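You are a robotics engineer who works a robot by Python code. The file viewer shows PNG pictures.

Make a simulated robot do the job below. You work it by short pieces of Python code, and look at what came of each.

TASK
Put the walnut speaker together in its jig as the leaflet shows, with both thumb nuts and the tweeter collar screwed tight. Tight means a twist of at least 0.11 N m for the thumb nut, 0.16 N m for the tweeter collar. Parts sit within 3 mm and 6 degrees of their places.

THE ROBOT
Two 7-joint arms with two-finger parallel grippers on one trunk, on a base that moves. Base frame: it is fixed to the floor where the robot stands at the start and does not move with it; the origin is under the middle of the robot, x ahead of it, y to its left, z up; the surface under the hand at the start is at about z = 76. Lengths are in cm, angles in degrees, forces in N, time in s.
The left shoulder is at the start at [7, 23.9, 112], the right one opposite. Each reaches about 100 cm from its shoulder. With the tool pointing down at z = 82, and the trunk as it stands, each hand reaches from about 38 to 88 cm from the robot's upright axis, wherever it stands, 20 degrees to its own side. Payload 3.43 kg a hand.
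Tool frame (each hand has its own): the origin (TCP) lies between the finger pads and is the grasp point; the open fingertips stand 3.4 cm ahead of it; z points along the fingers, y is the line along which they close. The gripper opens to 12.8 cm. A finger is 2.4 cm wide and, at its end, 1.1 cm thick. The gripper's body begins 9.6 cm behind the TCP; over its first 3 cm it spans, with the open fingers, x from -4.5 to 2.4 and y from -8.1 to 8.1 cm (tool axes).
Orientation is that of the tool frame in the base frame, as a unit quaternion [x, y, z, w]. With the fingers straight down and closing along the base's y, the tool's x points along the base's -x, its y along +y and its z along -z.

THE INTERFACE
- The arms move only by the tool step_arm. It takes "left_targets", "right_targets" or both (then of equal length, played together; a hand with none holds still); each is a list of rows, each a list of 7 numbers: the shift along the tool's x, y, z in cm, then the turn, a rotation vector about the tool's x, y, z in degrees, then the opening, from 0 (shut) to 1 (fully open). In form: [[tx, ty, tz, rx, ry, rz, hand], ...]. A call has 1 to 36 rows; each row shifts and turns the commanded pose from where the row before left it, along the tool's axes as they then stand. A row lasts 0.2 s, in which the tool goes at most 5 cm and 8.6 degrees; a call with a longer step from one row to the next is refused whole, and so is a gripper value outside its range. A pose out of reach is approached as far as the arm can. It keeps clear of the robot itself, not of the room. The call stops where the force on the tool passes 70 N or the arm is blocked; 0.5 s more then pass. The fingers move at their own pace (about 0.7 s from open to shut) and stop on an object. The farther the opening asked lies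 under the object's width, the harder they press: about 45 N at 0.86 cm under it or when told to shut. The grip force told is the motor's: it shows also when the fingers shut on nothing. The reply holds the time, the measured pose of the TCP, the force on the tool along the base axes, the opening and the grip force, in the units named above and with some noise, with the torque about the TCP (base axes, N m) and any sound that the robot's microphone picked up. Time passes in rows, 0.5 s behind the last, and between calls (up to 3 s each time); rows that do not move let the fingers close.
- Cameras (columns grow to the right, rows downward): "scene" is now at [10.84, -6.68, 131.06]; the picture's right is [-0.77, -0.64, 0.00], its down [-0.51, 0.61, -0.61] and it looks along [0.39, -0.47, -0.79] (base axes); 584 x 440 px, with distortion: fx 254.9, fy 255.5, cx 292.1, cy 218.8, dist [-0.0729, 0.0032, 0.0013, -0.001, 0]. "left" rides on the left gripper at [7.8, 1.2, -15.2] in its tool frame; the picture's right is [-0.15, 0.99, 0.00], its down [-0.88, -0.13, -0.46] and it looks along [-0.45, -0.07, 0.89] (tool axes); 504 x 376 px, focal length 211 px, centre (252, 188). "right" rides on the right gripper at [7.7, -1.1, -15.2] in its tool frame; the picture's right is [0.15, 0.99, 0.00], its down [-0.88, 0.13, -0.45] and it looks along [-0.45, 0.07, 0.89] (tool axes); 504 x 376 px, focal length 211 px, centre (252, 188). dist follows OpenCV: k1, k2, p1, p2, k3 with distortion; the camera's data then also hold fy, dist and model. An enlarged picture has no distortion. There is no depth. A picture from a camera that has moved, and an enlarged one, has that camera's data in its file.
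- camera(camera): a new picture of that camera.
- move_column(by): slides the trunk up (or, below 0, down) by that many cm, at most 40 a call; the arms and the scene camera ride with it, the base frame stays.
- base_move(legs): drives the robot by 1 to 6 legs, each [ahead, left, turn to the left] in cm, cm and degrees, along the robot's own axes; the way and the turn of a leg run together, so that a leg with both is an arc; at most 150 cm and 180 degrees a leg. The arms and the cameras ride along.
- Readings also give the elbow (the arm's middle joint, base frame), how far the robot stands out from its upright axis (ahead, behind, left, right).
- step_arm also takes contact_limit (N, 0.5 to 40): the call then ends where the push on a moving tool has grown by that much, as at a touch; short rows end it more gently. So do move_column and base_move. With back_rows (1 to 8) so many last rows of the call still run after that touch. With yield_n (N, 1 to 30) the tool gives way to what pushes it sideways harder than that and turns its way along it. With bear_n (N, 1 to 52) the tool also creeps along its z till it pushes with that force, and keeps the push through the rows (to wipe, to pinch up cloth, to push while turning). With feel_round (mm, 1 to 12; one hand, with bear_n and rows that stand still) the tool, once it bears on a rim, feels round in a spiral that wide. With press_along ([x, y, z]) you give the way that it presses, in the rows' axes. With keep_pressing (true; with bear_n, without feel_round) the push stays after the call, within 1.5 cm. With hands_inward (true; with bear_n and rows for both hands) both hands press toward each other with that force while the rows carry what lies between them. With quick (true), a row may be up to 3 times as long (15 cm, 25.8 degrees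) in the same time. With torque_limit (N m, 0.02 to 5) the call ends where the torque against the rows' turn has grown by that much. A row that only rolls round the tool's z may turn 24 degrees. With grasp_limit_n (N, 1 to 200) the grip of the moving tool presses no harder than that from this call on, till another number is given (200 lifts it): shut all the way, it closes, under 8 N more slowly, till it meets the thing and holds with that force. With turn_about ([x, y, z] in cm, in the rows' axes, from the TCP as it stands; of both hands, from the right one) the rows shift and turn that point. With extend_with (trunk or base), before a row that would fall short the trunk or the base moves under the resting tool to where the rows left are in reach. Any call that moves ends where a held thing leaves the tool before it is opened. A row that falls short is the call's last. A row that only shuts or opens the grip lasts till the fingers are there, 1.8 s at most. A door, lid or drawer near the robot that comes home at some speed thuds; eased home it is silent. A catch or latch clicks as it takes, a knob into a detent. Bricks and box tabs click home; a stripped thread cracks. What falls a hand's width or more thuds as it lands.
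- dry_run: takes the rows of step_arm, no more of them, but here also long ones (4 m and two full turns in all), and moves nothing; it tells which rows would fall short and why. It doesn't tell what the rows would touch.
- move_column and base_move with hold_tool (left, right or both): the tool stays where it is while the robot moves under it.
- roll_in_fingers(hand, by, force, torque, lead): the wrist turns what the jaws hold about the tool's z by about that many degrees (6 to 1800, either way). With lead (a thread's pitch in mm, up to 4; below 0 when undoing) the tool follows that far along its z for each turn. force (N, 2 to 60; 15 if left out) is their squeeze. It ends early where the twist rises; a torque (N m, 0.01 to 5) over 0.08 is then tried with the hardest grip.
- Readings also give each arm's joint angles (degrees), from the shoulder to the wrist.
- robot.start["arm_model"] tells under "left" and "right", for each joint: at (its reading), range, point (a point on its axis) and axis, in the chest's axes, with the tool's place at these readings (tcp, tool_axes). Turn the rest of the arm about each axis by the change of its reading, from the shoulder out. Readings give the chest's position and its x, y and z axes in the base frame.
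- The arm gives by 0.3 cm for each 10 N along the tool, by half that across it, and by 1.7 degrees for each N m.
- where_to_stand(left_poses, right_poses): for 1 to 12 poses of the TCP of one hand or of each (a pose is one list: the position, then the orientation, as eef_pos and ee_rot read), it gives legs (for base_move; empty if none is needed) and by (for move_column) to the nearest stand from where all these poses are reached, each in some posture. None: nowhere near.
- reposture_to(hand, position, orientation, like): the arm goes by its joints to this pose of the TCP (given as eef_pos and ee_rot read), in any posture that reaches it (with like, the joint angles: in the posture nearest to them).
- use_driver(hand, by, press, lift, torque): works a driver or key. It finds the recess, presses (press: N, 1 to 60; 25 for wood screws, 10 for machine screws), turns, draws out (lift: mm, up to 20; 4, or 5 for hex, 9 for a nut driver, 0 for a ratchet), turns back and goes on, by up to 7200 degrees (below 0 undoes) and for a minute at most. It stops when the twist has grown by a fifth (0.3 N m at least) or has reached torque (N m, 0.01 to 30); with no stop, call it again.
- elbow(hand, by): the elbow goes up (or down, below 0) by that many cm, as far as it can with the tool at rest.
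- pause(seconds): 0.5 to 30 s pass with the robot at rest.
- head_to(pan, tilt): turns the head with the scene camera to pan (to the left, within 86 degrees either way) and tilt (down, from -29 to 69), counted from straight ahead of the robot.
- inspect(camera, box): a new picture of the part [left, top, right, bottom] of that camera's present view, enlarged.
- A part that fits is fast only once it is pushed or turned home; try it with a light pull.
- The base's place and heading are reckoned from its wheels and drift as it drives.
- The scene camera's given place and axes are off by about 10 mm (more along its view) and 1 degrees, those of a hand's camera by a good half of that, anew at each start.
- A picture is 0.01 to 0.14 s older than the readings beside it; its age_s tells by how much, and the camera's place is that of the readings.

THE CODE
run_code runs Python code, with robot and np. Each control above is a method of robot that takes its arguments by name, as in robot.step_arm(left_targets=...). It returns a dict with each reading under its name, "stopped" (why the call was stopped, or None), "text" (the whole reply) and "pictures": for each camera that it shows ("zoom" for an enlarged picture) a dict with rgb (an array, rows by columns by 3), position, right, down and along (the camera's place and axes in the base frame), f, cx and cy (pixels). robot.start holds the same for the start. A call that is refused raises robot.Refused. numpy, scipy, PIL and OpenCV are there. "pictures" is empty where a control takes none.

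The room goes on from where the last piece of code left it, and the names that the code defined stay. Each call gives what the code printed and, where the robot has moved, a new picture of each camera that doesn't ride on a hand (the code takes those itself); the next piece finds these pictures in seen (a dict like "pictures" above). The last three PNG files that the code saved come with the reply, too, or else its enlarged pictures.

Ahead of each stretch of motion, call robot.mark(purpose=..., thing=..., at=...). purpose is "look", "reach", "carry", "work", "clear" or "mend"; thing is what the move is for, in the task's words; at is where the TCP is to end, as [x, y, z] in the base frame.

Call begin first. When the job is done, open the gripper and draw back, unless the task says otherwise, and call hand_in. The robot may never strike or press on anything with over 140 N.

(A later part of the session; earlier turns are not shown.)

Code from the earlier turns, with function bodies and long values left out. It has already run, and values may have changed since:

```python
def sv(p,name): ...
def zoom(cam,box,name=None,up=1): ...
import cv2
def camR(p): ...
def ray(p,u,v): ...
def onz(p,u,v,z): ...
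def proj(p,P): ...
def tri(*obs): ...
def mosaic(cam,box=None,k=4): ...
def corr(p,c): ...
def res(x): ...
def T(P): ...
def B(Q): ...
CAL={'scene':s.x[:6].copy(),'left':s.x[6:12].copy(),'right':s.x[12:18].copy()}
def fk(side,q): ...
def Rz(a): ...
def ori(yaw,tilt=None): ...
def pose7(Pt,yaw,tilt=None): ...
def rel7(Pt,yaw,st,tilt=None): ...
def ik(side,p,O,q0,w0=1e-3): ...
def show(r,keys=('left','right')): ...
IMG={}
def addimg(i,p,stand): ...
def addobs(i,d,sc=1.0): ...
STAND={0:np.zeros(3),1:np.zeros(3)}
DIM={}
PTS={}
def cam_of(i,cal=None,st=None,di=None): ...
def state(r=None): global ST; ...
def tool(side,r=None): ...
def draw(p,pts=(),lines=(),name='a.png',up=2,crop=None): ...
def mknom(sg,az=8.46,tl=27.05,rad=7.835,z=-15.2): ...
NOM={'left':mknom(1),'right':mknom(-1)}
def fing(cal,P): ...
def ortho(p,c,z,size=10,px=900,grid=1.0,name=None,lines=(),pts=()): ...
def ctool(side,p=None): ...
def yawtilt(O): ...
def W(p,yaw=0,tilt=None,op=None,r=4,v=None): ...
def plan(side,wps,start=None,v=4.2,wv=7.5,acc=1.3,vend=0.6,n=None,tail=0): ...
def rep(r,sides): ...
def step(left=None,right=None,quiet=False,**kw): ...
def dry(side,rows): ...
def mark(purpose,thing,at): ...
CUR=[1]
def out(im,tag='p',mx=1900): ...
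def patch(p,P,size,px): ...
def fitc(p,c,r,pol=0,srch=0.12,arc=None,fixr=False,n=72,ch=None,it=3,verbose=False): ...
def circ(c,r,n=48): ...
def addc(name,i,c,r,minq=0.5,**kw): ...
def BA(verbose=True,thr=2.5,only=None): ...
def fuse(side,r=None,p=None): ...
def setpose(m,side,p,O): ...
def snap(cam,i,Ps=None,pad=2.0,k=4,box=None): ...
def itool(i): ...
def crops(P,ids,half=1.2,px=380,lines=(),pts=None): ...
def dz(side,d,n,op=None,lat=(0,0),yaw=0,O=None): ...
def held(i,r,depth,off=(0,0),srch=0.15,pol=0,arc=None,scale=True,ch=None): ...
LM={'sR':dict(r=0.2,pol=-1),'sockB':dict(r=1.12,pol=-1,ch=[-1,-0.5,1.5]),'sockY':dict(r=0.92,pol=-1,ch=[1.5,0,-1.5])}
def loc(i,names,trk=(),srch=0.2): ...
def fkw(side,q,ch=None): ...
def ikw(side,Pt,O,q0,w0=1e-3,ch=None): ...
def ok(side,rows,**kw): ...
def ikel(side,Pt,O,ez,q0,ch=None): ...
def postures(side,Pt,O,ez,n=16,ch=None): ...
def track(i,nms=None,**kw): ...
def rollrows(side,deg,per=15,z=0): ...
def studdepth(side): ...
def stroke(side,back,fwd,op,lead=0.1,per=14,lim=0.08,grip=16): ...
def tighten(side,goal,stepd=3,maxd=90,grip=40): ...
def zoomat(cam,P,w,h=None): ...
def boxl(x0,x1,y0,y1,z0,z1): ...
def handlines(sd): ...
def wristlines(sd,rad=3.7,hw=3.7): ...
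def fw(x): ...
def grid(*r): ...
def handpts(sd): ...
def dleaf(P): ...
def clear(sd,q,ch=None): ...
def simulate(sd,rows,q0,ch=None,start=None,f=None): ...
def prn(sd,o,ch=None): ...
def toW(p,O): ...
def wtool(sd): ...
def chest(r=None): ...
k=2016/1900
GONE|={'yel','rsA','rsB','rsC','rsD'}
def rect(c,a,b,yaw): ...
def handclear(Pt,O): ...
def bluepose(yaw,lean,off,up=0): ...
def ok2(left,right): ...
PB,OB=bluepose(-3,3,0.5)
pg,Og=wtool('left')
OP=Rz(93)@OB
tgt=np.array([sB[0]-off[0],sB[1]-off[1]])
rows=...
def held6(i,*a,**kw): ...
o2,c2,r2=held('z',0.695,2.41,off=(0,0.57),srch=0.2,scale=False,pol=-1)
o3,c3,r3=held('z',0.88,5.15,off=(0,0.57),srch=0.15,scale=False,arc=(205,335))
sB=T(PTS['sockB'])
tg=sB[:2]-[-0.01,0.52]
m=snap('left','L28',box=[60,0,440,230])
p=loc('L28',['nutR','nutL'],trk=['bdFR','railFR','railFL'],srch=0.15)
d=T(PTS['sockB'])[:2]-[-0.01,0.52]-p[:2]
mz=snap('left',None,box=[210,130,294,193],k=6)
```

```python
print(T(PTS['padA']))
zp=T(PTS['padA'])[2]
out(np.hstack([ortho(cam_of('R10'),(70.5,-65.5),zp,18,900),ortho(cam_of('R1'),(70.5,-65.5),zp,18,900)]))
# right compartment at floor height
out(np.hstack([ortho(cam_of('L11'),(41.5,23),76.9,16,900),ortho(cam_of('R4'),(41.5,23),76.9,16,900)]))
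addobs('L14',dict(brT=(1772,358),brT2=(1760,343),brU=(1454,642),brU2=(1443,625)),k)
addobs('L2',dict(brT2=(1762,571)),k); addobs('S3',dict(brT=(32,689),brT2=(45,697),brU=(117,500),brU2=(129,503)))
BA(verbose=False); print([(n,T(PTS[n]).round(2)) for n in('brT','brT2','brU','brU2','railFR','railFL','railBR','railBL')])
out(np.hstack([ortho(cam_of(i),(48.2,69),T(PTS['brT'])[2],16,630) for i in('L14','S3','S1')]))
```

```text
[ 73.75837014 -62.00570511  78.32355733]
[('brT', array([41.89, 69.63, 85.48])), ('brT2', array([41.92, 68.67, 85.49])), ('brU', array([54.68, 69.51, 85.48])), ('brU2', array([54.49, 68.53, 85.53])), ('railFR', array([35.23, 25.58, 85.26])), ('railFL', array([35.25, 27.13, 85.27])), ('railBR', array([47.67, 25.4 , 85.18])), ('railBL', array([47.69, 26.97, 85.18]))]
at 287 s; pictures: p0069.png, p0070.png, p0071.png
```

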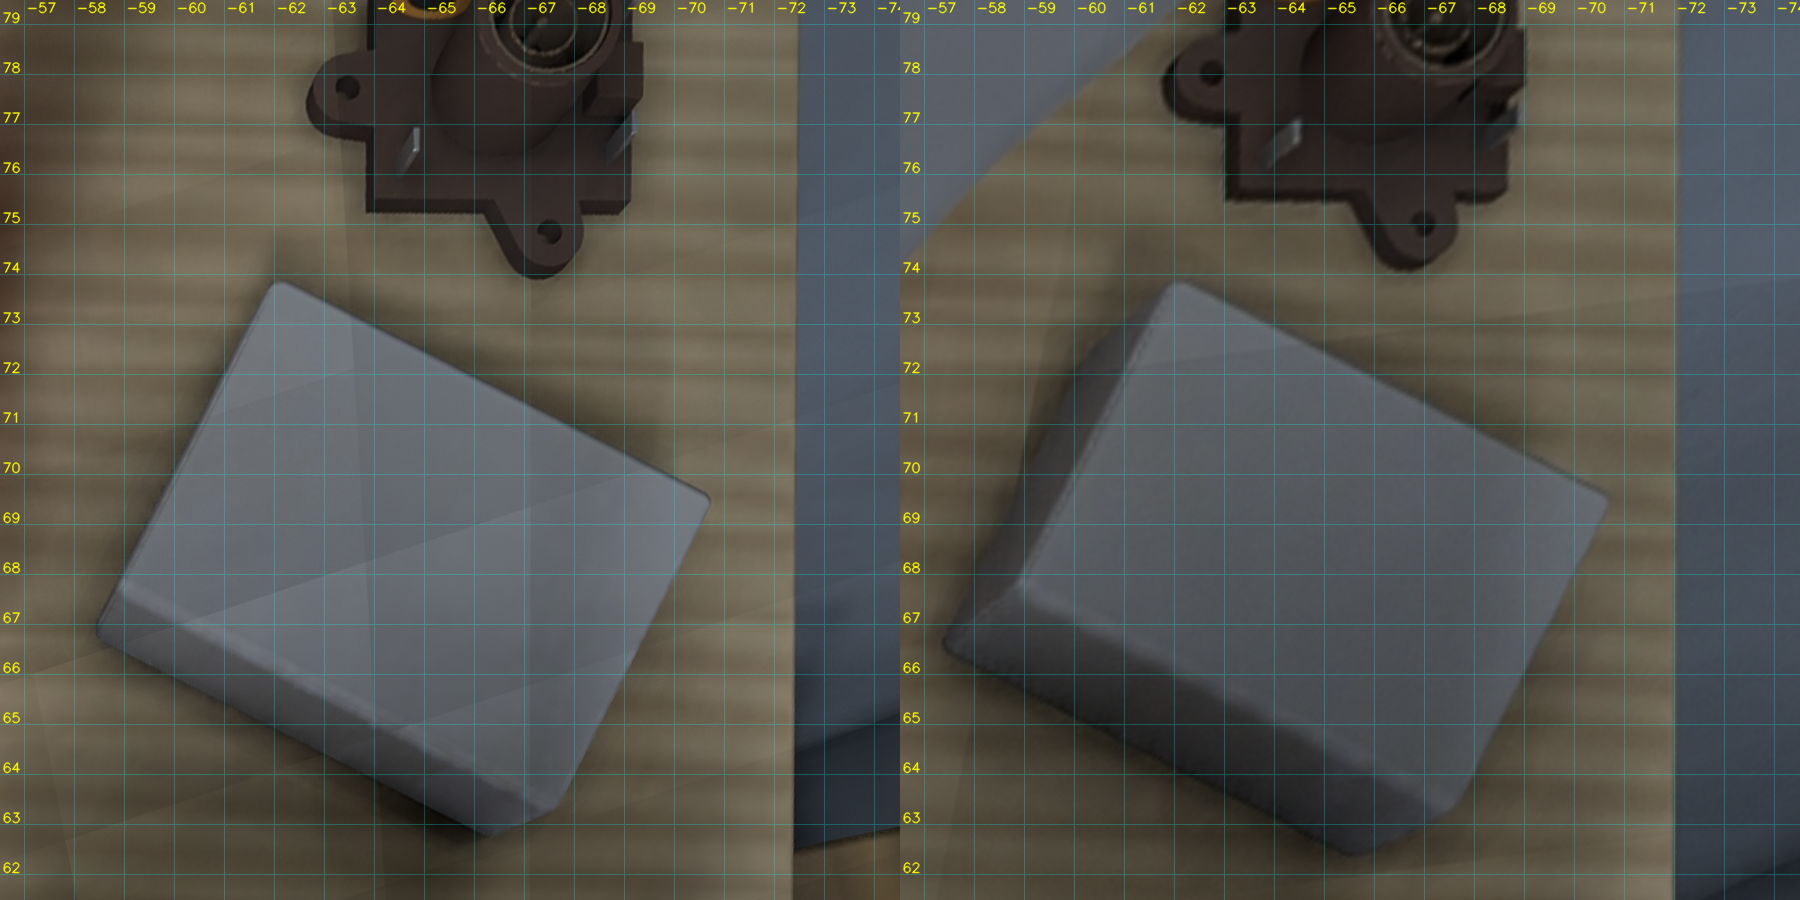

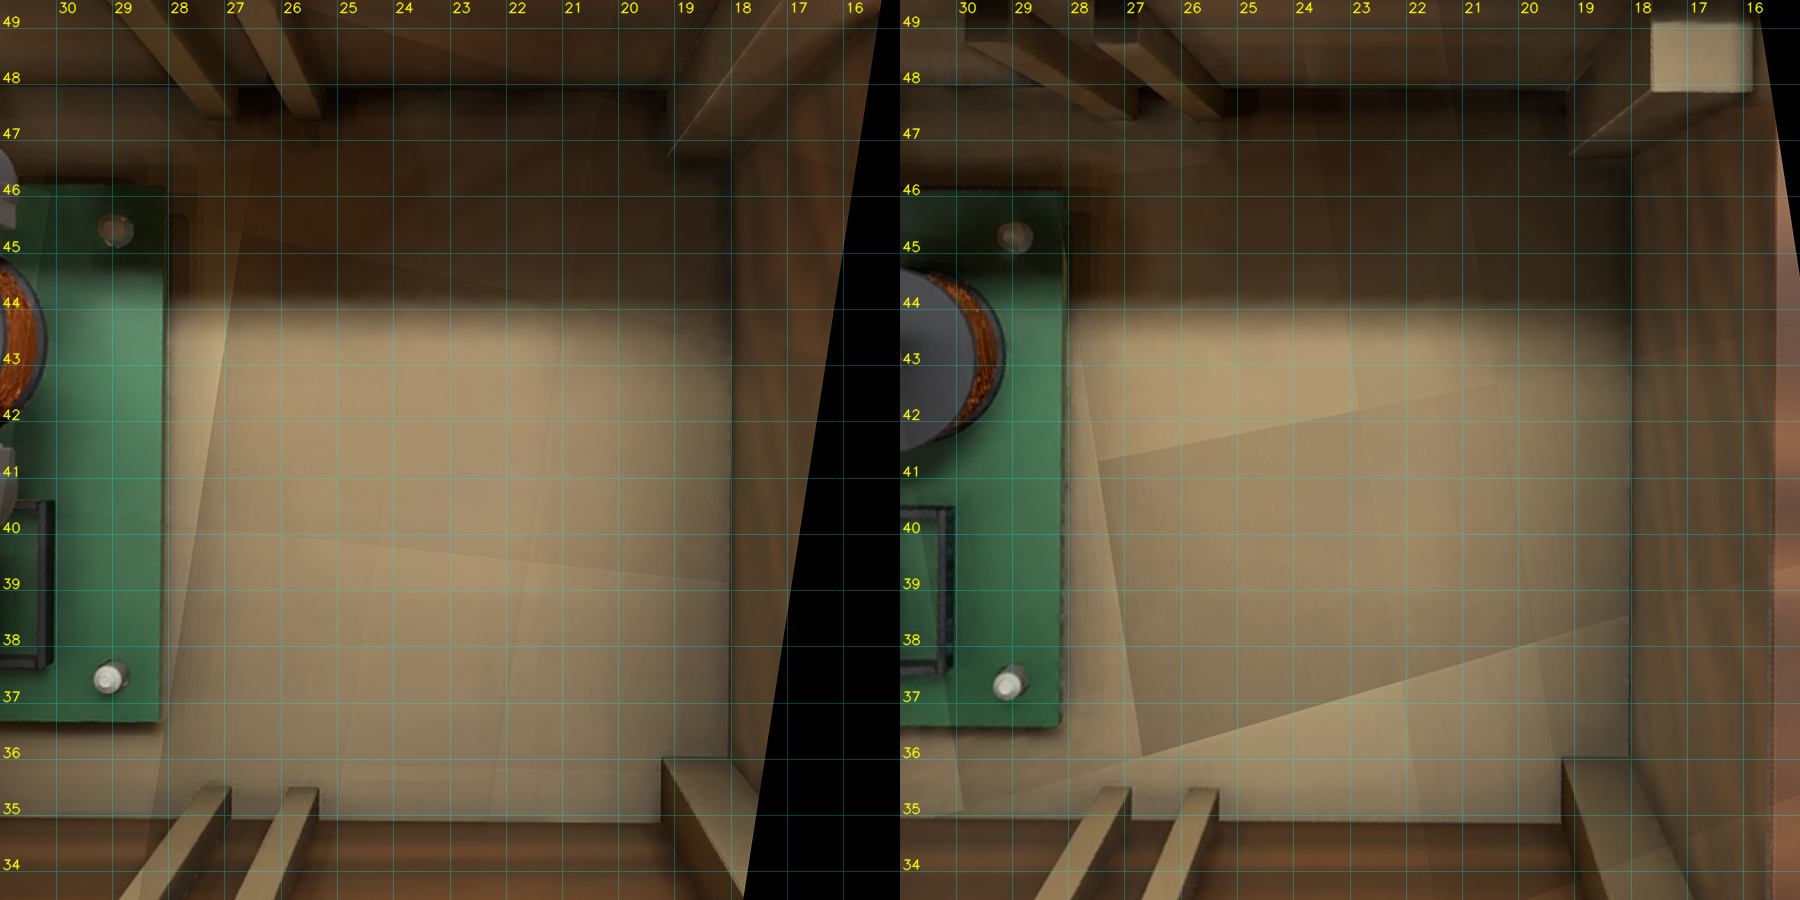

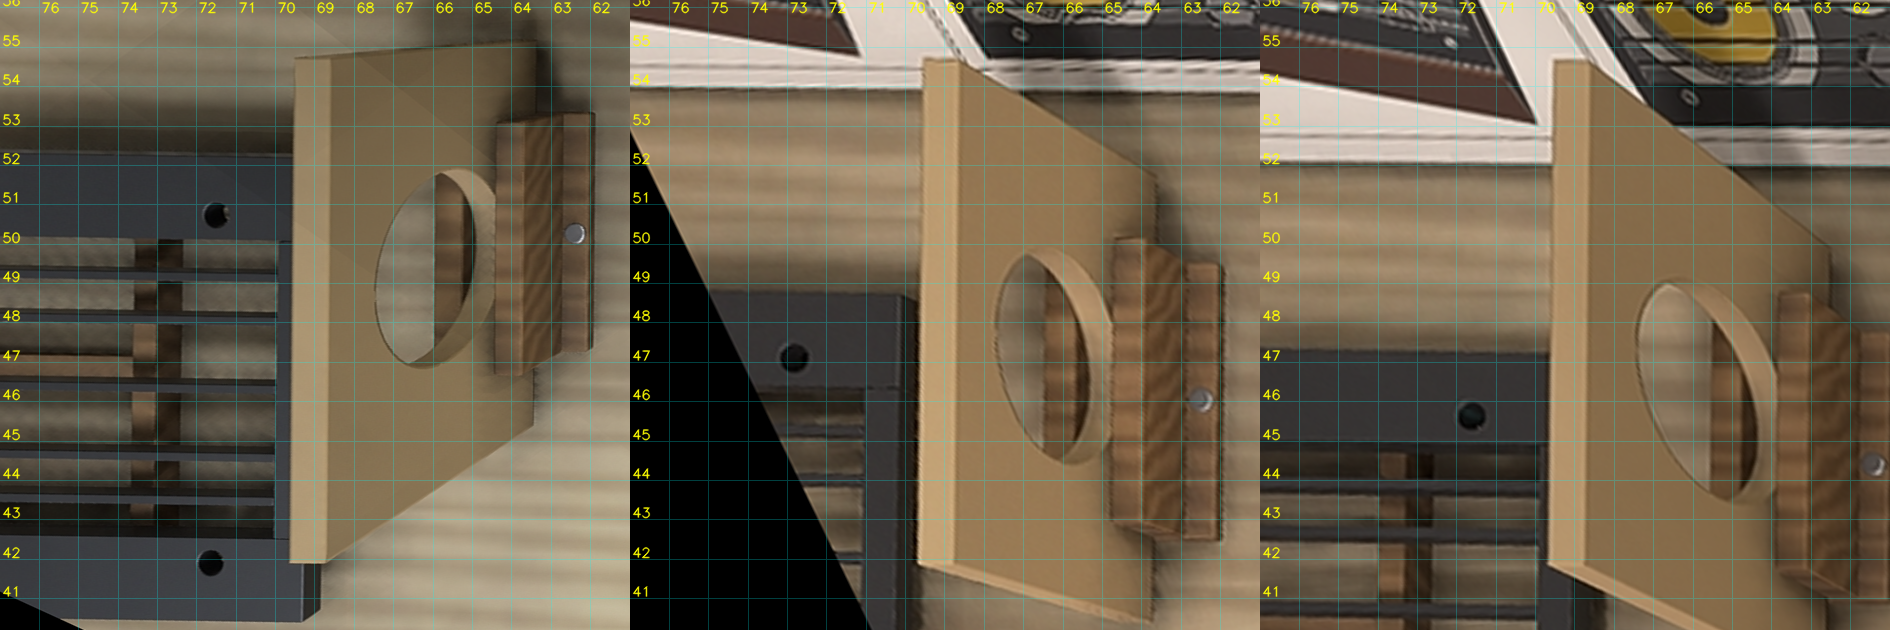

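```python
cS=cam_of('S1'); cR=cam_of('R1')
for a in[(595,60),(595,12),(500,20)]:
    for b in[(2160,1165),(2143,1132)]:
        X,e=tri((cR,*a),(cS,b[0]*1.012,b[1]*1.012)); print(a,b,T(X).round(1),e)
for z in(0,20,40): print(z,T(onz(cR,595,60,z)).round(0),T(onz(cR,595,12,z)).round(0),T(onz(cS,2160*1.012,1165*1.012,z)).round(0),T(onz(cS,2143*1.012,1132*1.012,z)).round(0))
out(np.hstack([cv2.resize(IMG['R1']['rgb'][0:200,300:700],None,fx=2,fy=2),cv2.resize(IMG['S1']['rgb'][1024:1224,2100:2600],None,fx=2,fy=2)]))
# finger profile on the plane x=+1.2
c=corr(dict(IMG['L0'],**NOM['left']),CAL['left']); s_=0.015; Y,Z=np.meshgrid(np.arange(-9,-5.5,s_),np.arange(4,-9,-s_))
uv=proj(c,np.stack([np.full_like(Y,1.15),Y,Z],-1).reshape(-1,3)).reshape(*Y.shape,2).astype(np.float32)-0.5
im=cv2.remap(IMG['L0']['rgb'],uv[...,0],uv[...,1],cv2.INTER_CUBIC)
for y in(-6.39,-7.49,-7.99): x=int((y+9)/s_); im[:,x]=(0,255,255)
for z in range(-8,4): yy=int((4-z)/s_); im[yy,:20]=(255,255,0); cv2.putText(im,str(z),(22,yy+4),0,0.4,(255,255,0),1)
out(im)
```

```text
(595, 60) (2160, 1165) [ 27.5 -51.8  46.4] [3.714, 3.714]
(595, 60) (2143, 1132) [ 28.8 -49.5  50.1] [4.636, 4.636]
(595, 12) (2160, 1165) [ 26.5 -48.3  52.1] [4.685, 4.685]
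(595, 12) (2143, 1132) [ 27.7 -46.1  55.7] [5.518, 5.518]
(500, 20) (2160, 1165) [ 26.8 -57.9  42.5] [6.282, 6.282]
(500, 20) (2143, 1132) [ 28.2 -54.3  48. ] [7.125, 7.125]
0 [ 16. -74.   0.] [ 12. -73.   0.] [ 35. -86.   0.] [ 38. -85.   0.]
20 [ 20. -65.  20.] [ 16. -65.  20.] [ 33. -70.  20.] [ 36. -69.  20.]
40 [ 23. -57.  40.] [ 20. -57.  40.] [ 31. -54.  40.] [ 33. -54.  40.]
at 287 s; pictures: p0072.png, p0073.png
```

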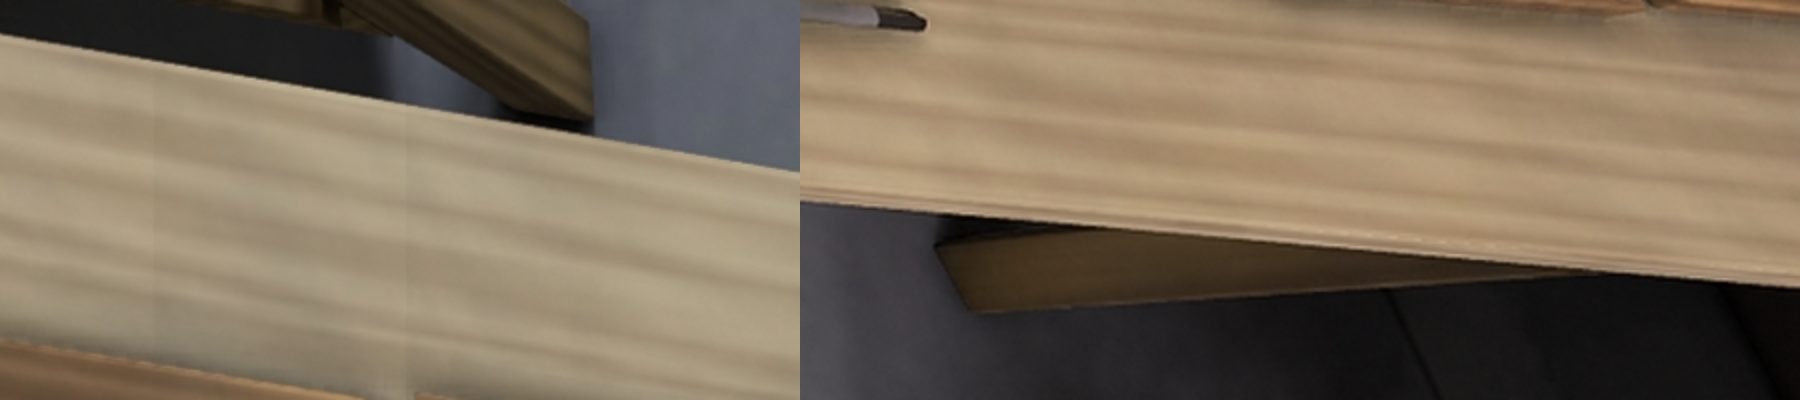

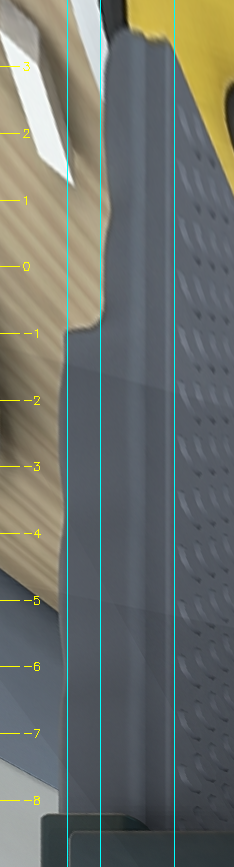

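```python
mark('clear','blue capacitor',[56,69,96])
r=step(left=[[0,0,0,0,0,0,2.3/12.8]],quiet=True)
p,O=wtool('left'); pT=T(p)
rows=plan('left',[W([pT[0],pT[1],87],O,r=1.5),W([43.5,33.8,92.3],80,r=2),W([52,50,96],45,r=8),W([55,68.5,96],2,op=3.0)],start=(p,O))
r=step(left=ok('left',rows))
ms=snap('scene','S4',box=[200,240,400,390],k=6); out(ms)
mark('reach','damping pad',[68.6,-64.8,80.7])
r=robot.base_move(legs=[[0,-19,0]]); rep(r,['left','right']); print(r['robot x, y, heading'])
CUR[0]=3; STAND[3]=STAND[2].copy()
m=snap('right','R13',box=[0,0,504,280]); out(m)
```

```text
t 292.3 stopped: None ["left joints allow a turn about the tool's z of: [40.0, -300.0]"] chest z 135.17
  left [54.79 68.49 95.98] yaw 1.93 tilt [ 0.01 -0.13] eef [54.73 68.56 96.2 ] F [-0.5 -0.2 -0.5] M [-0.05 -0.    0.02] op 3.04 g 0.1 q [96, 80, -125, 127, -108, 66, -126] elb [ 33.  91. 134.]
t 294.3 stopped: None  chest z 135.24
  left [54.87 49.49 96.29] yaw 1.49 tilt [ 0.08 -0.14] eef [54.83 49.33 96.28] F [ 0.4  0.3 -0.1] M [ 0.08 -0.01 -0.02] op 3.04 g 0.1 q [96, 80, -125, 127, -108, 66, -126] elb [ 33.  72. 134.]
  right [ 57.3  -33.93  98.12] yaw 9.44 tilt [-0.   -0.36] eef [ 57.29 -33.99  98.04] F [-0.2  0.  -0.6] M [ 0.02 -0.01 -0.01] op 7.95 g 0.1 q [70, 73, -90, 125, 74, -78, 43] elb [ 34. -58. 130.]
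[13.19, -8.38, -60.2]
at 294 s; pictures: scene, p0074.png, p0075.png
```

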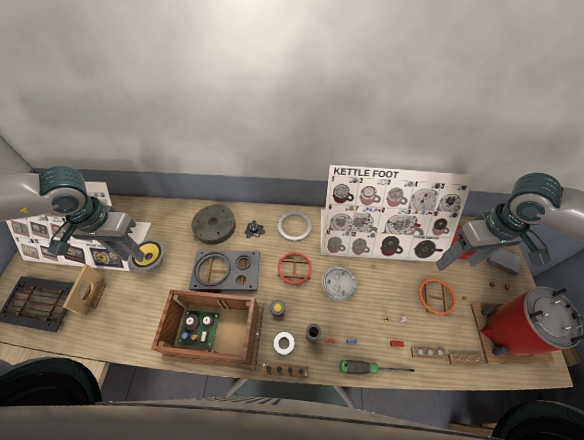

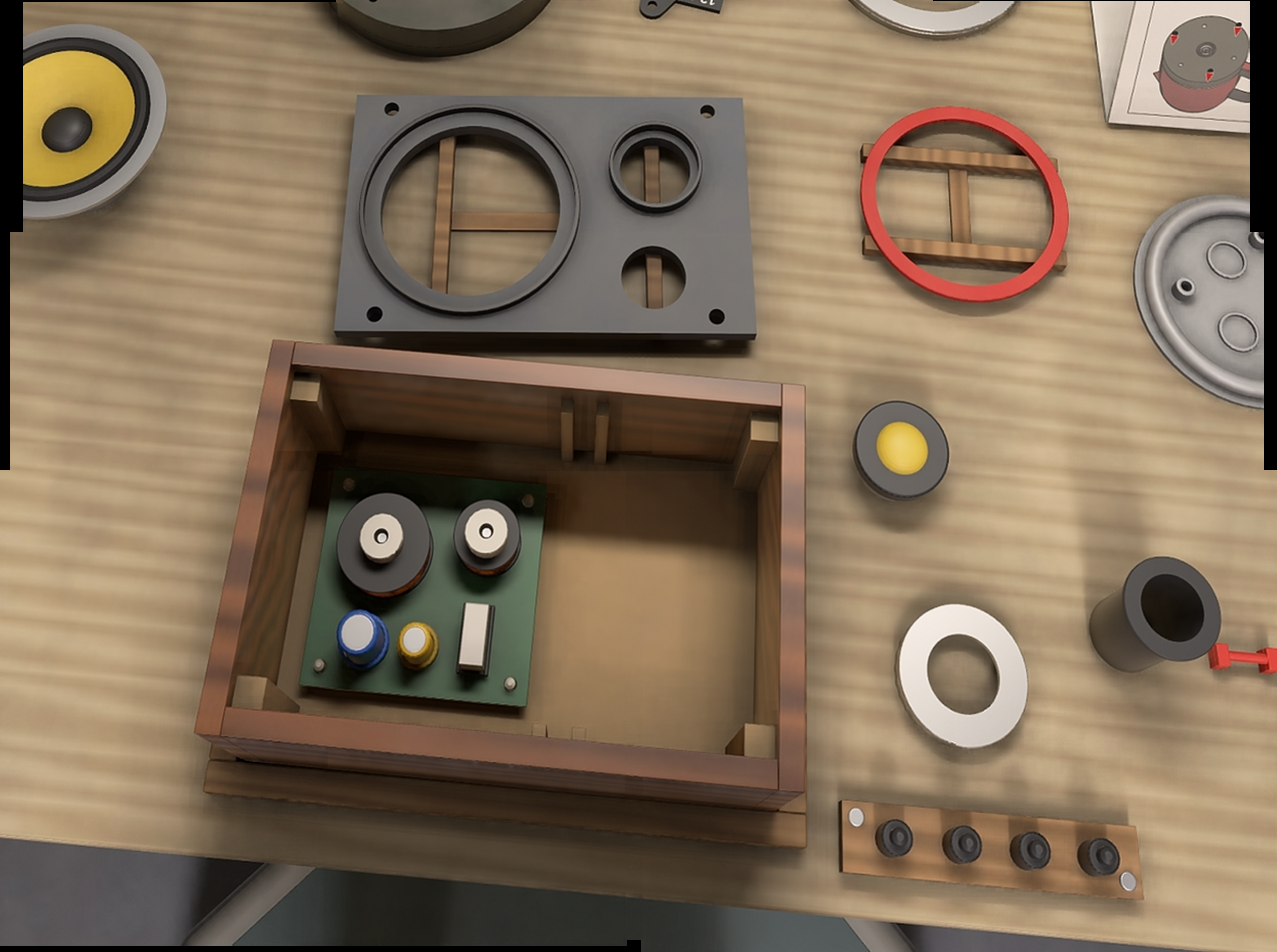

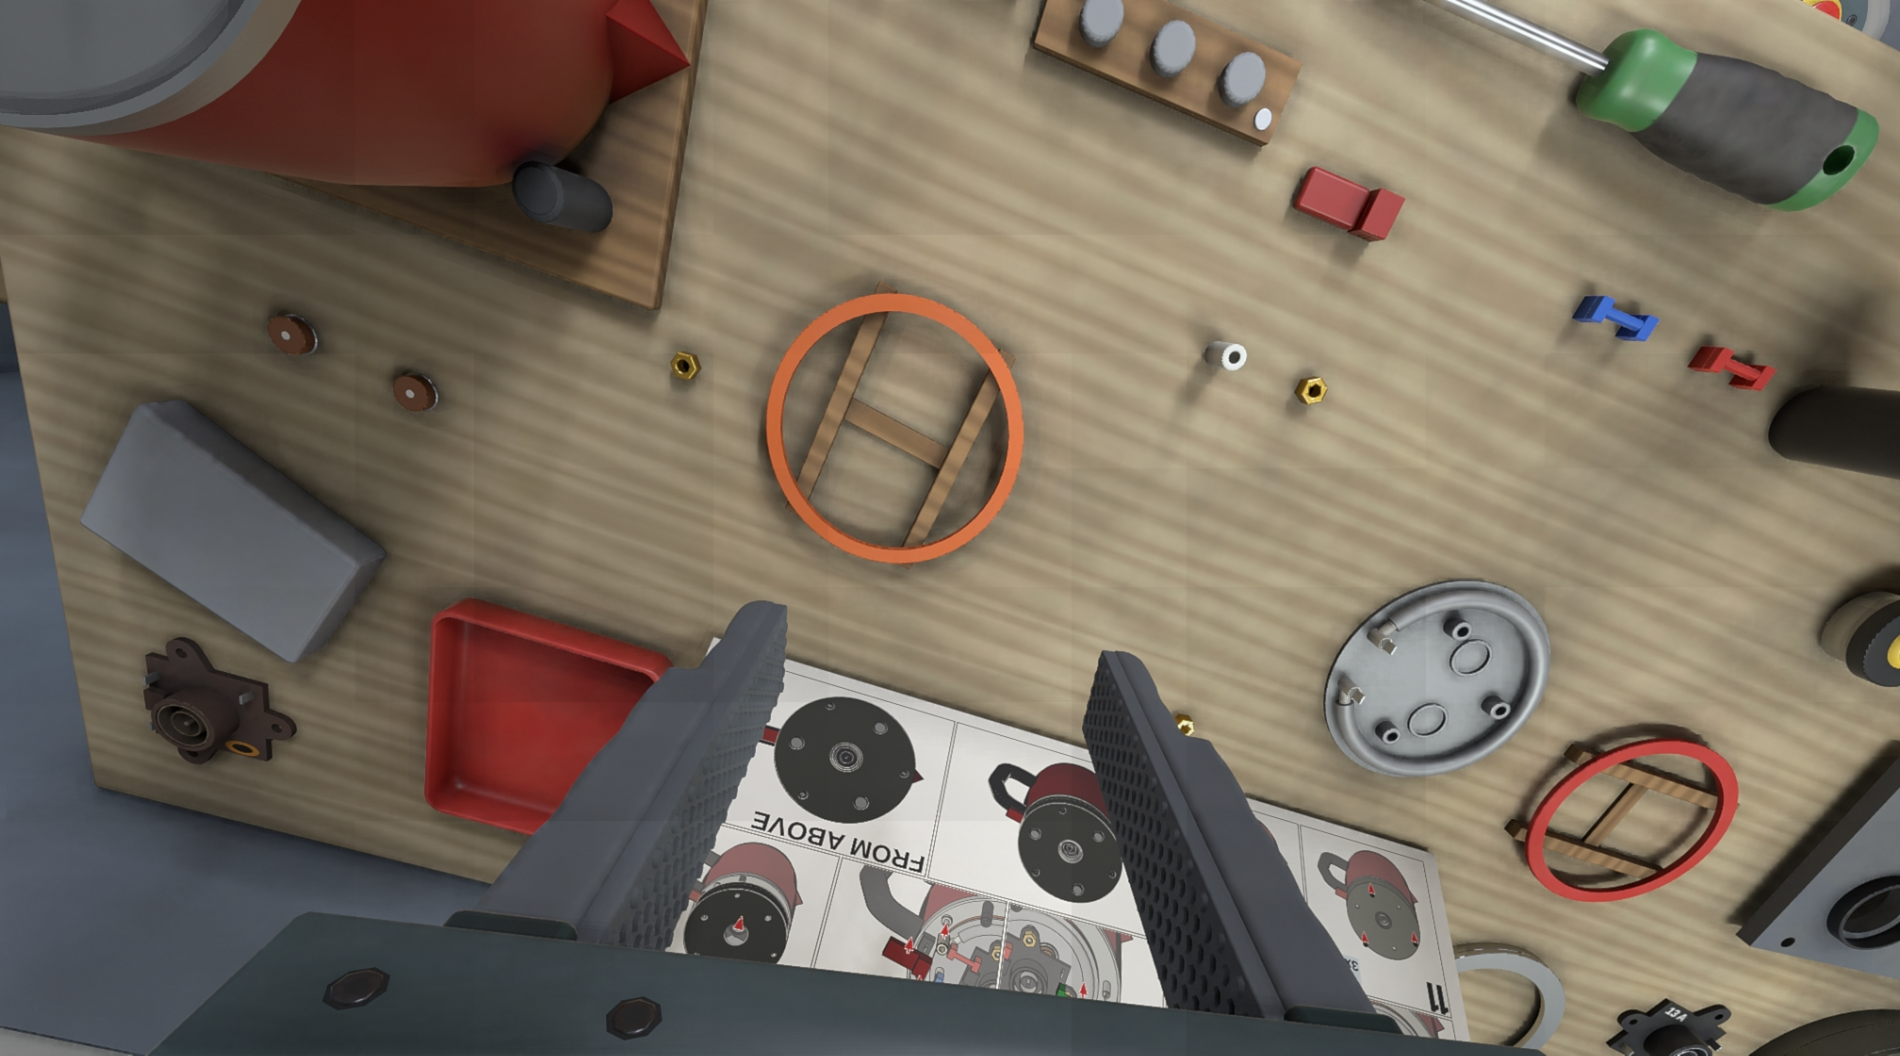

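```python
print(track('R13',['br1','br2','fs1','wh','kb1','kb2','kleafB','bhBR'],srch=0.7))
print(track('S4',['bhBL','bhBR','bhFL','bhFR','ps1','ps2','kb1','kleafB'])); addobs('S4',dict(cBL=(272,340),cBR=(805,385),cFL=(195,733),cFR=(805,792),bdFR=(526,707)))
for n in('nutR','nutL','tubeT'): addc(n,'S4',T(PTS[n]),0.31 if n!='tubeT' else 2.0,srch=0.15,pol=1 if n!='tubeT' else 0)
ms=snap('scene','S5',box=[150,200,584,400],k=4); print(track('S5',['bhBL','bhBR','bhFL','bhFR','ps1','ps2','kb1','kb2','kleafB','br1','br2','fs1','fs2','fs3','wh','k1','k2','conn'],srch=0.7))
BA(only=['R13','S4','S5'])
for i in('S4','S5','L27','L28'):
    addc('yelT',i,[38.81,32.91,79.95],0.5,srch=0.2,pol=1,ch=[1,0,-1])
for i in('S4','S5'): addc('bluT',i,[38.83,35.31,80.55],0.695,srch=0.25,pol=-1)
BA(verbose=False); print(T(PTS['yelT']),T(PTS['bluT']),T(PTS['nutL']))
out(ms)
cS=cam_of('S5'); c1=cam_of('R1')
for z in(94,96,98): print(z,fitc(cS,[44.5,-57,z],8.7,srch=1.5,pol=0))
```

```text
[('br1', 0.98, 0.13, -0.01), ('br2', 0.97, 0.11, 0.06), ('fs1', 0.96, 0.16, 0.08), ('wh', 0.94, 0.22, 0.07), ('kb2', 0.89, 0.31, 0.14), ('bhBR', 1.0, 0.27, 0.07)]
[('bhBL', 0.99, 0.04, 0.0), ('bhBR', 0.99, 0.11, -0.09), ('bhFL', 0.99, -0.01, 0.02), ('bhFR', 1.0, -0.0, 0.04), ('ps1', 0.98, 0.02, 0.02), ('kb1', 0.99, -0.04, 0.12), ('kleafB', 0.98, 0.03, 0.0)]
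nutR S4 [43.263 30.276 80.609] 0.316 1.0
nutL S4 [42.727 34.88  80.603] 0.317 1.0
tubeT S4 [41.812  1.226 83.059] 2.009 0.71
[('bhBL', 0.96, 0.18, -0.09), ('bhBR', 0.9, 0.23, -0.16), ('bhFL', 0.99, 0.12, -0.05), ('bhFR', 1.0, 0.14, -0.02), ('ps1', 0.95, 0.18, -0.05), ('ps2', 0.9, 0.2, -0.03), ('kb1', 0.89, 0.14, 0.1), ('kb2', 0.89, 0.15, -0.0), ('br1', 0.98, -0.04, 0.02), ('br2', 0.98, -0.02, -0.01), ('fs1', 0.89, 0.09, -0.03), ('fs2', 0.85, 0.06, 0.09), ('fs3', 0.92, 0.12, -0.0), ('wh', 0.98, 0.1, 0.0), ('k1', 0.99, 0.16, -0.06), ('k2', 0.99, 0.16, -0.09), ('conn', 0.96, 0.17, -0.06)]
scene [ 0.223 -0.164  1.481 -0.254  0.48  -0.226] sd [0.07 0.09 0.07 0.07 0.06 0.05]
left [ 0.051  0.085  0.087 -0.372  0.202  0.286] sd [0.02 0.03 0.05 0.05 0.05 0.04]
right [ 0.292 -0.356 -0.597  0.334 -0.072 -0.128] sd [0.03 0.03 0.05 0.06 0.05 0.05]
stands {0: array([-0.42, -0.12, -0.22]), 2: array([ 0.02, -0.1 ,  0.05]), 3: array([-0.23, -0.17,  0.11])} rms 0.56
R13 6 [-0.   -0.03  0.06 -0.    0.    0.03] []
S4 15 [ 0.    0.    0.02 -0.    0.   -0.05] []
S5 17 [-0.    0.01  0.01 -0.01 -0.05  0.  ] []
yelT S4 [38.812 32.921 79.95 ] 0.496 0.93
yelT S5 [38.811 32.91  79.95 ] 0.485 0.79
yelT L27 [38.801 32.937 79.95 ] 0.498 1.0
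yelT L28 [38.813 32.939 79.95 ] 0.5 1.0
bluT S4 [38.84  35.313 80.55 ] 0.684 1.0
bluT S5 [38.838 35.322 80.55 ] 0.692 0.92
[38.80377229 32.91651545 80.01011066] [38.83174501 35.30565787 80.60519522] [42.71864687 34.86073373 80.60597833]
94 (array([ 44.78127795, -56.77959927,  94.        ]), np.float64(7.780968798624106), 0.19444444444444445)
96 (array([ 44.68549721, -56.44761486,  96.        ]), np.float64(9.263692284903595), 0.08333333333333333)
98 (array([ 45.69118936, -56.11484665,  98.        ]), np.float64(8.835431028701937), 0.08333333333333333)
at 294 s; pictures: p0076.png
```

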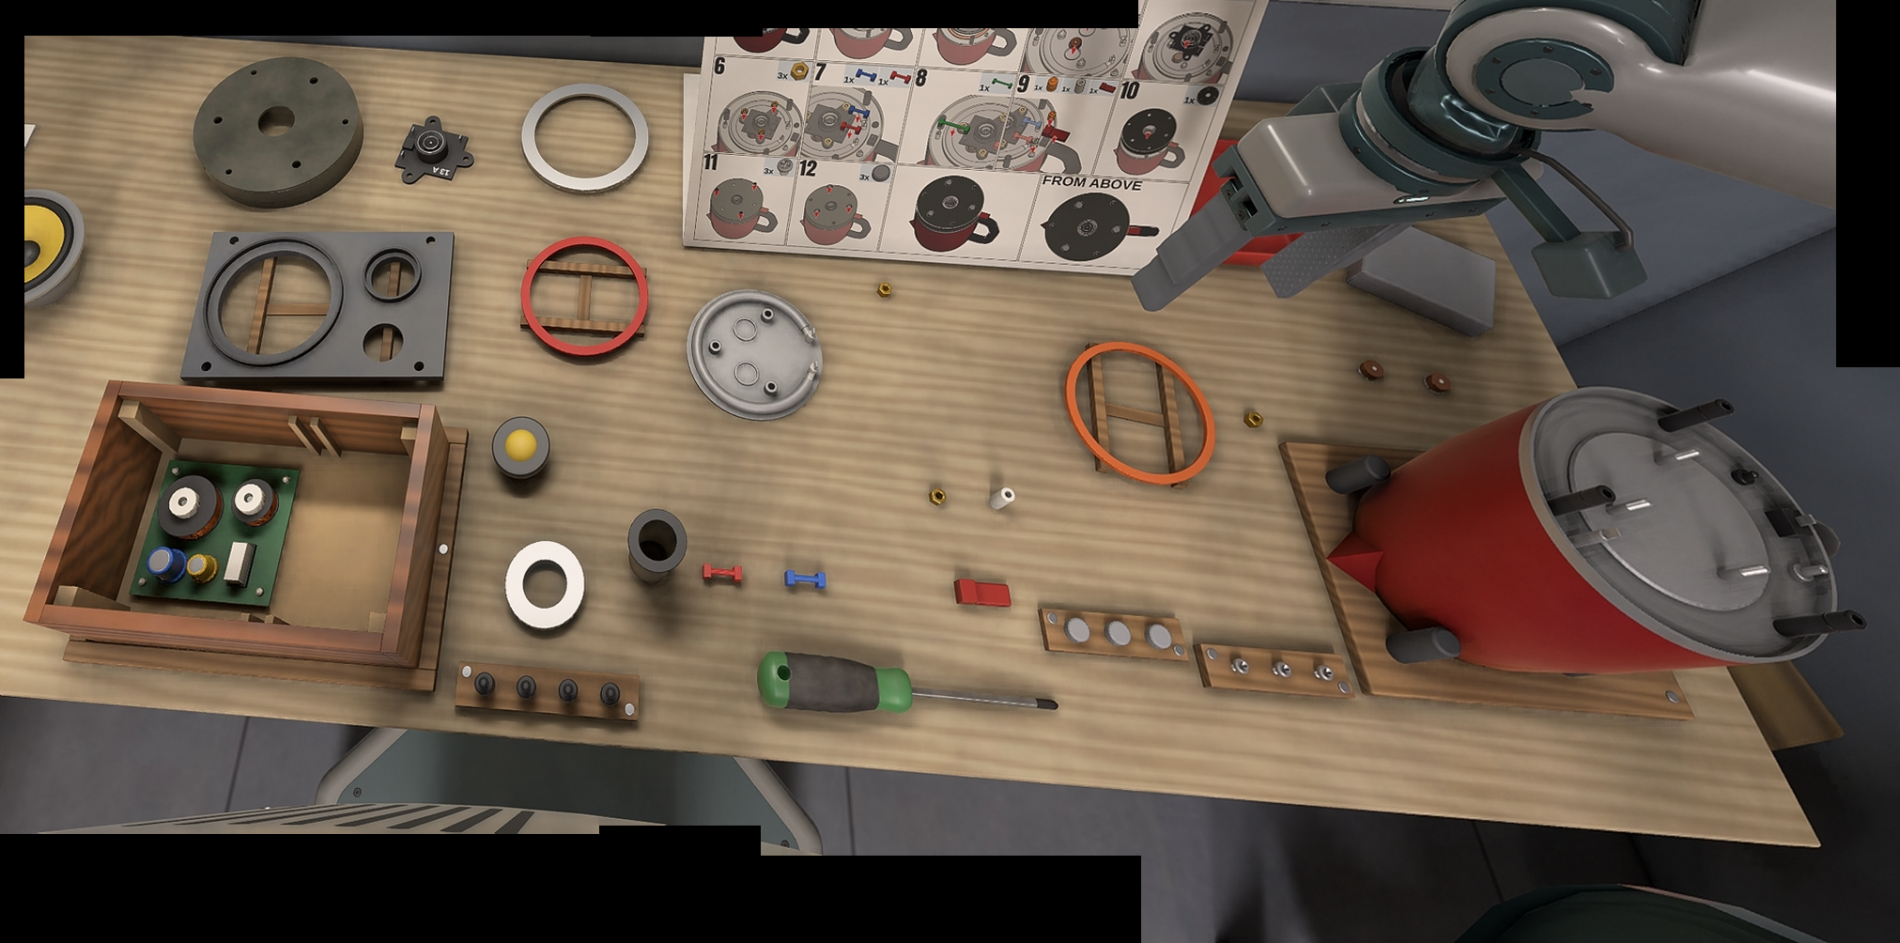

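```python
LM['yelT']=dict(r=0.5,pol=1,ch=[1,0,-1]); LM['bluT']=dict(r=0.695,pol=-1)
sc=ms['rgb'].shape[1]/1900; print('pin top',T(tri((cS,1606*sc,494*sc),(c1,118,397))[0]))
rows=plan('right',[W([65,-50,97],35,r=8),W([68.6,-64,91],62,r=3),W([68.6,-64.8,85.5],63.2,op=8.8)],start=itool('R13'))
ok('right',plan('right',[W([65,-50,97],35,r=8),W([68.6,-64,91],62,r=3),W([68.6,-64.8,80.7],63.2,op=8.8)],start=itool('R13')))
for p_,q_,e_ in simulate('right',rows,ST['right_joint angles']): print(p_.round(0),q_.round(0),T(fkw('right',q_)[2][3]).round(0))
r=step(right=rows)
m=snap('right','R14',box=[0,0,504,280]); out(m)
```

```text
pin top [ 44.75638442 -50.04421213  97.60935205]
[ 58. -35.  98.] [ 70.  74. -90. 123.  74. -77.  38.] [ 34. -58. 130.]
[ 59. -38.  98.] [ 71.  75. -90. 119.  76. -76.  29.] [ 33. -58. 131.]
[ 61. -41.  98.] [ 71.  75. -90. 113.  78. -75.  17.] [ 33. -59. 131.]
[ 62. -45.  98.] [ 71.  75. -90. 106.  80. -74.   3.] [ 33. -59. 131.]
[ 64. -49.  97.] [ 71.  75. -90.  99.  82. -73. -10.] [ 33. -59. 131.]
[ 65. -53.  96.] [ 71.  74. -90.  91.  84. -72. -24.] [ 34. -58. 130.]
[ 66. -56.  95.] [ 70.  73. -90.  82.  86. -70. -39.] [ 35. -58. 130.]
[ 67. -60.  93.] [ 68.  70. -90.  73.  89. -69. -54.] [ 36. -57. 129.]
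[ 68. -63.  91.] [ 67.  68. -89.  63.  91. -67. -67.] [ 37. -56. 128.]
[ 68. -64.  89.] [ 64.  65. -89.  57.  93. -65. -73.] [ 39. -56. 126.]
[ 68. -65.  87.] [ 63.  63. -89.  54.  94. -64. -75.] [ 39. -55. 125.]
[ 68. -65.  86.] [ 62.  62. -89.  52.  95. -63. -76.] [ 40. -55. 125.]
t 297.9 stopped: None ["right joints allow a turn about the tool's z of: [250.0, -90.0]"] chest z 135.35
  right [ 68.45 -64.61  85.79] yaw 63.09 tilt [0.09 0.18] eef [ 68.42 -64.67  85.66] F [0.2 0.9 0.5] M [-0.01  0.02  0.01] op 8.79 g 0.0 q [62, 62, -89, 52, 95, -63, -77] elb [ 40. -55. 125.]
at 298 s; pictures: scene, p0077.png
```

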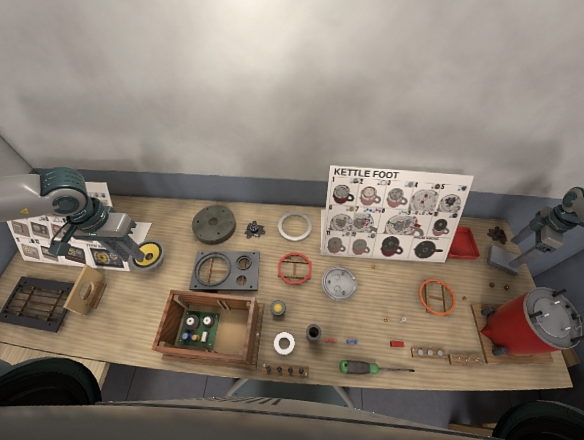

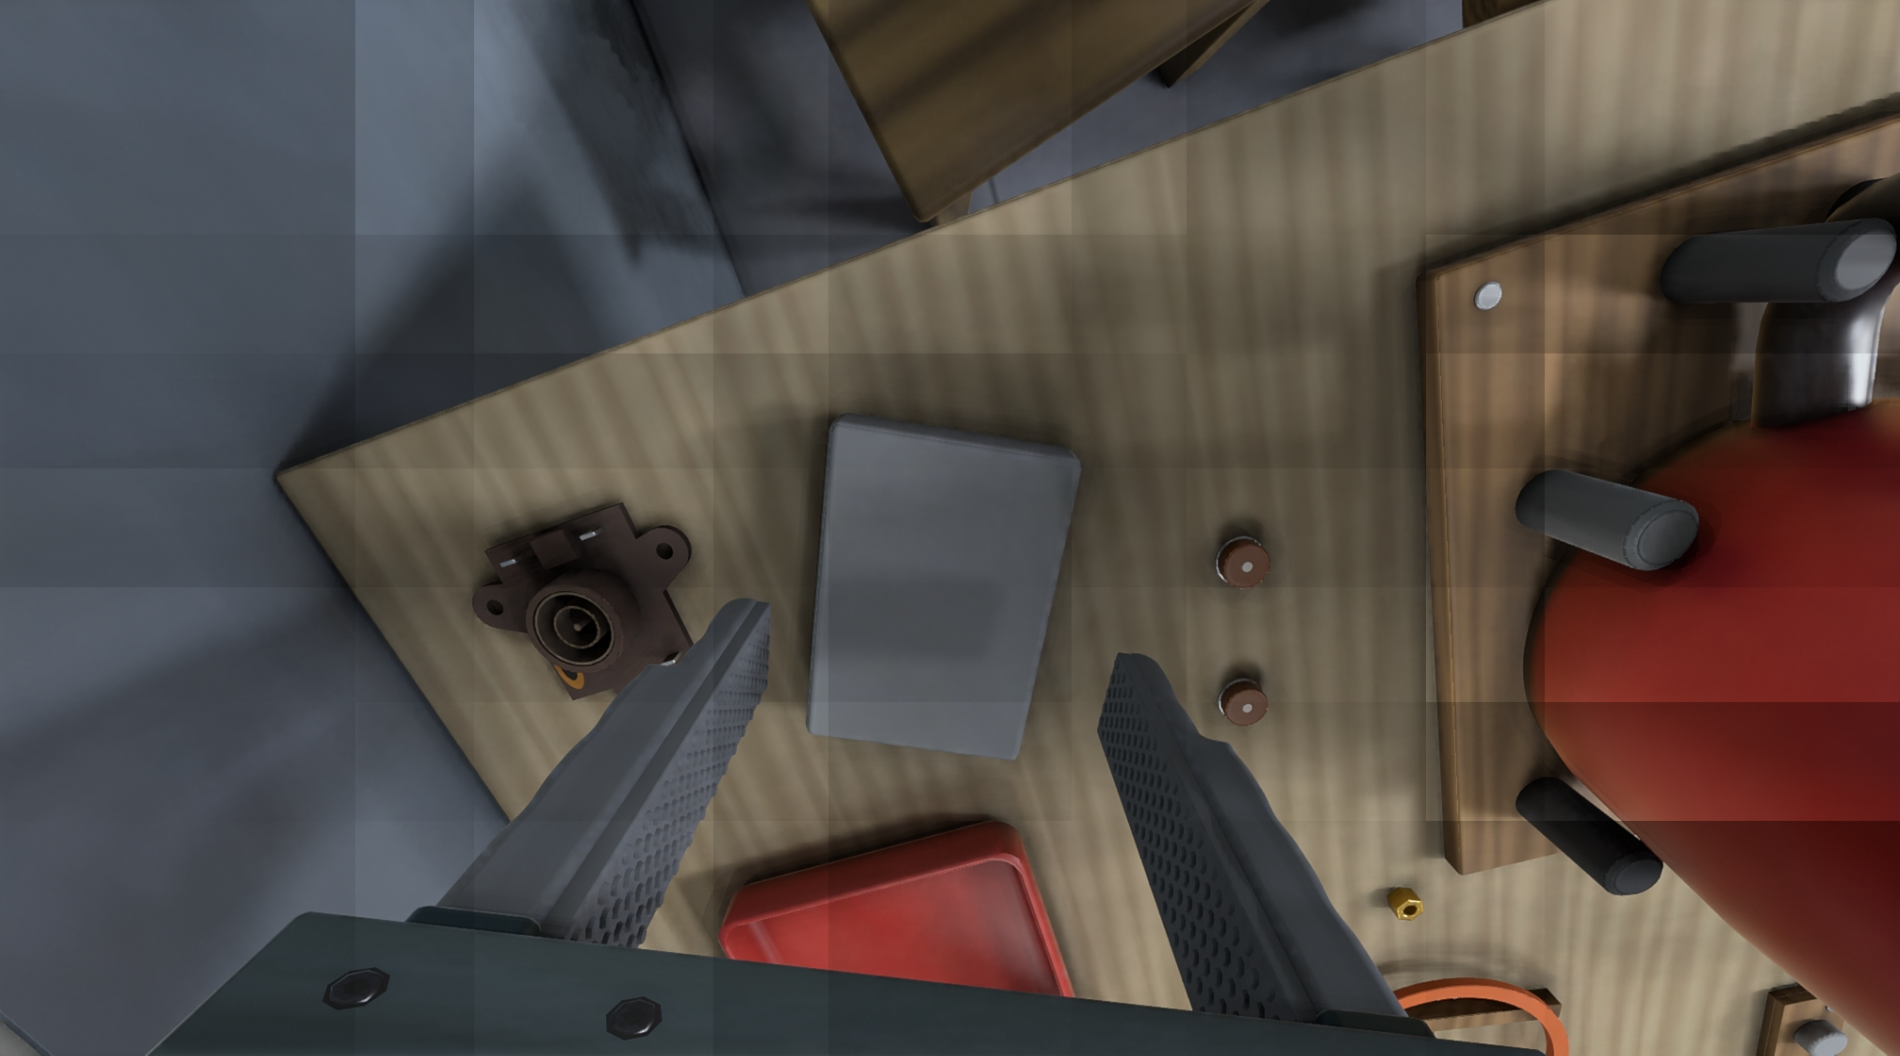

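```python
print(list(PTS.keys()))
print(GONE)
print(STAND, CUR)
out(IMG['R14']['rgb'] if isinstance(IMG['R14'],dict) and 'rgb' in IMG['R14'] else None) if False else None
print(IMG['R14'].keys() if isinstance(IMG['R14'],dict) else type(IMG['R14']))
```

```text
['cBL', 'cBR', 'cFR', 'cFL', 'bhBL', 'bhBR', 'bhFR', 'conn', 'k1', 'k2', 'k3', 'k4', 'k5', 'k6', 'coilS', 'coilB', 'pFL', 'pBL', 'gh', 'jsR', 'ps1', 'ps2', 'kb1', 'kb2', 'bs', 'bBR', 'bBL', 'leafR', 'leafB', 'pcFL', 'pcBL', 'nut2', 'yel', 'blue', 'leafT', 'kleafB', 'wh', 'br1', 'br2', 'fs1', 'fs2', 'fs3', 'fs4', 'tubeT', 'padA', 'bhFL', 'nut1', 'ciFL', 'pinFR', 'pinBR', 'jsL', 'stR', 'stL', 'railBR', 'railBL', 'brT', 'pFR', 'pBR', 'ciBR', 'ciBL', 'ciFR', 'soFR', 'soBR', 'soBL', 'soFL', 'sR', 'sockB', 'sockY', 'sL', 'bdFR', 'railFR', 'railFL', 'dome', 'colT', 'nutR', 'rsA', 'rsB', 'rsC', 'rsD', 'kleafR', 'nutL', 'brT2', 'brU', 'brU2', 'yelT', 'bluT']
{'stR', 'pBR', 'pFL', 'yel', 'rsC', 'rsD', 'tubeT', 'cBL', 'cFL', 'leafT', 'stL', 'pcBL', 'pBL', 'rsB', 'cBR', 'nut1', 'pcFL', 'padA', 'coilB', 'coilS', 'cFR', 'pFR', 'rsA', 'blue', 'nut2'}
{0: array([-0.41532823, -0.1177238 , -0.22232709]), 1: array([0., 0., 0.]), 2: array([ 0.01782332, -0.10255145,  0.05471142]), 3: array([-0.22386337, -0.17103206,  0.10911473])} [3]
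dict_keys(['rgb', 'f', 'cx', 'cy', 'cam', 'position', 'right', 'down', 'along', 'spread', 'stand', 'op'])
at 298 s; pictures: none, as the robot has not moved
```

```python
print(track('R14',['br1','br2'],srch=0.5))
BA(verbose=False)
p,O=itool('R14'); print(T(p),yawtilt(O)); print(T(wtool('right')[0]))
out(IMG['R14'])
im=ortho(cam_of('R14'),(68.6,-64.8),78.3,size=16,px=900,lines=[rect((68.6,-64.8,78.3),4.925,3.5,63.2)],pts=[T(p)])
out(im)
```

```text
[('br1', 0.93, -0.08, -0.09), ('br2', 0.92, 0.0, 0.02)]
[ 68.58461845 -64.7545697   85.7495262 ] (np.float64(63.14878807207701), array([ 0.06579903,  0.22230627, -0.        ]))
[ 68.58665225 -64.77228652  85.7270127 ]
at 298 s; pictures: p0078.png, p0079.png
```

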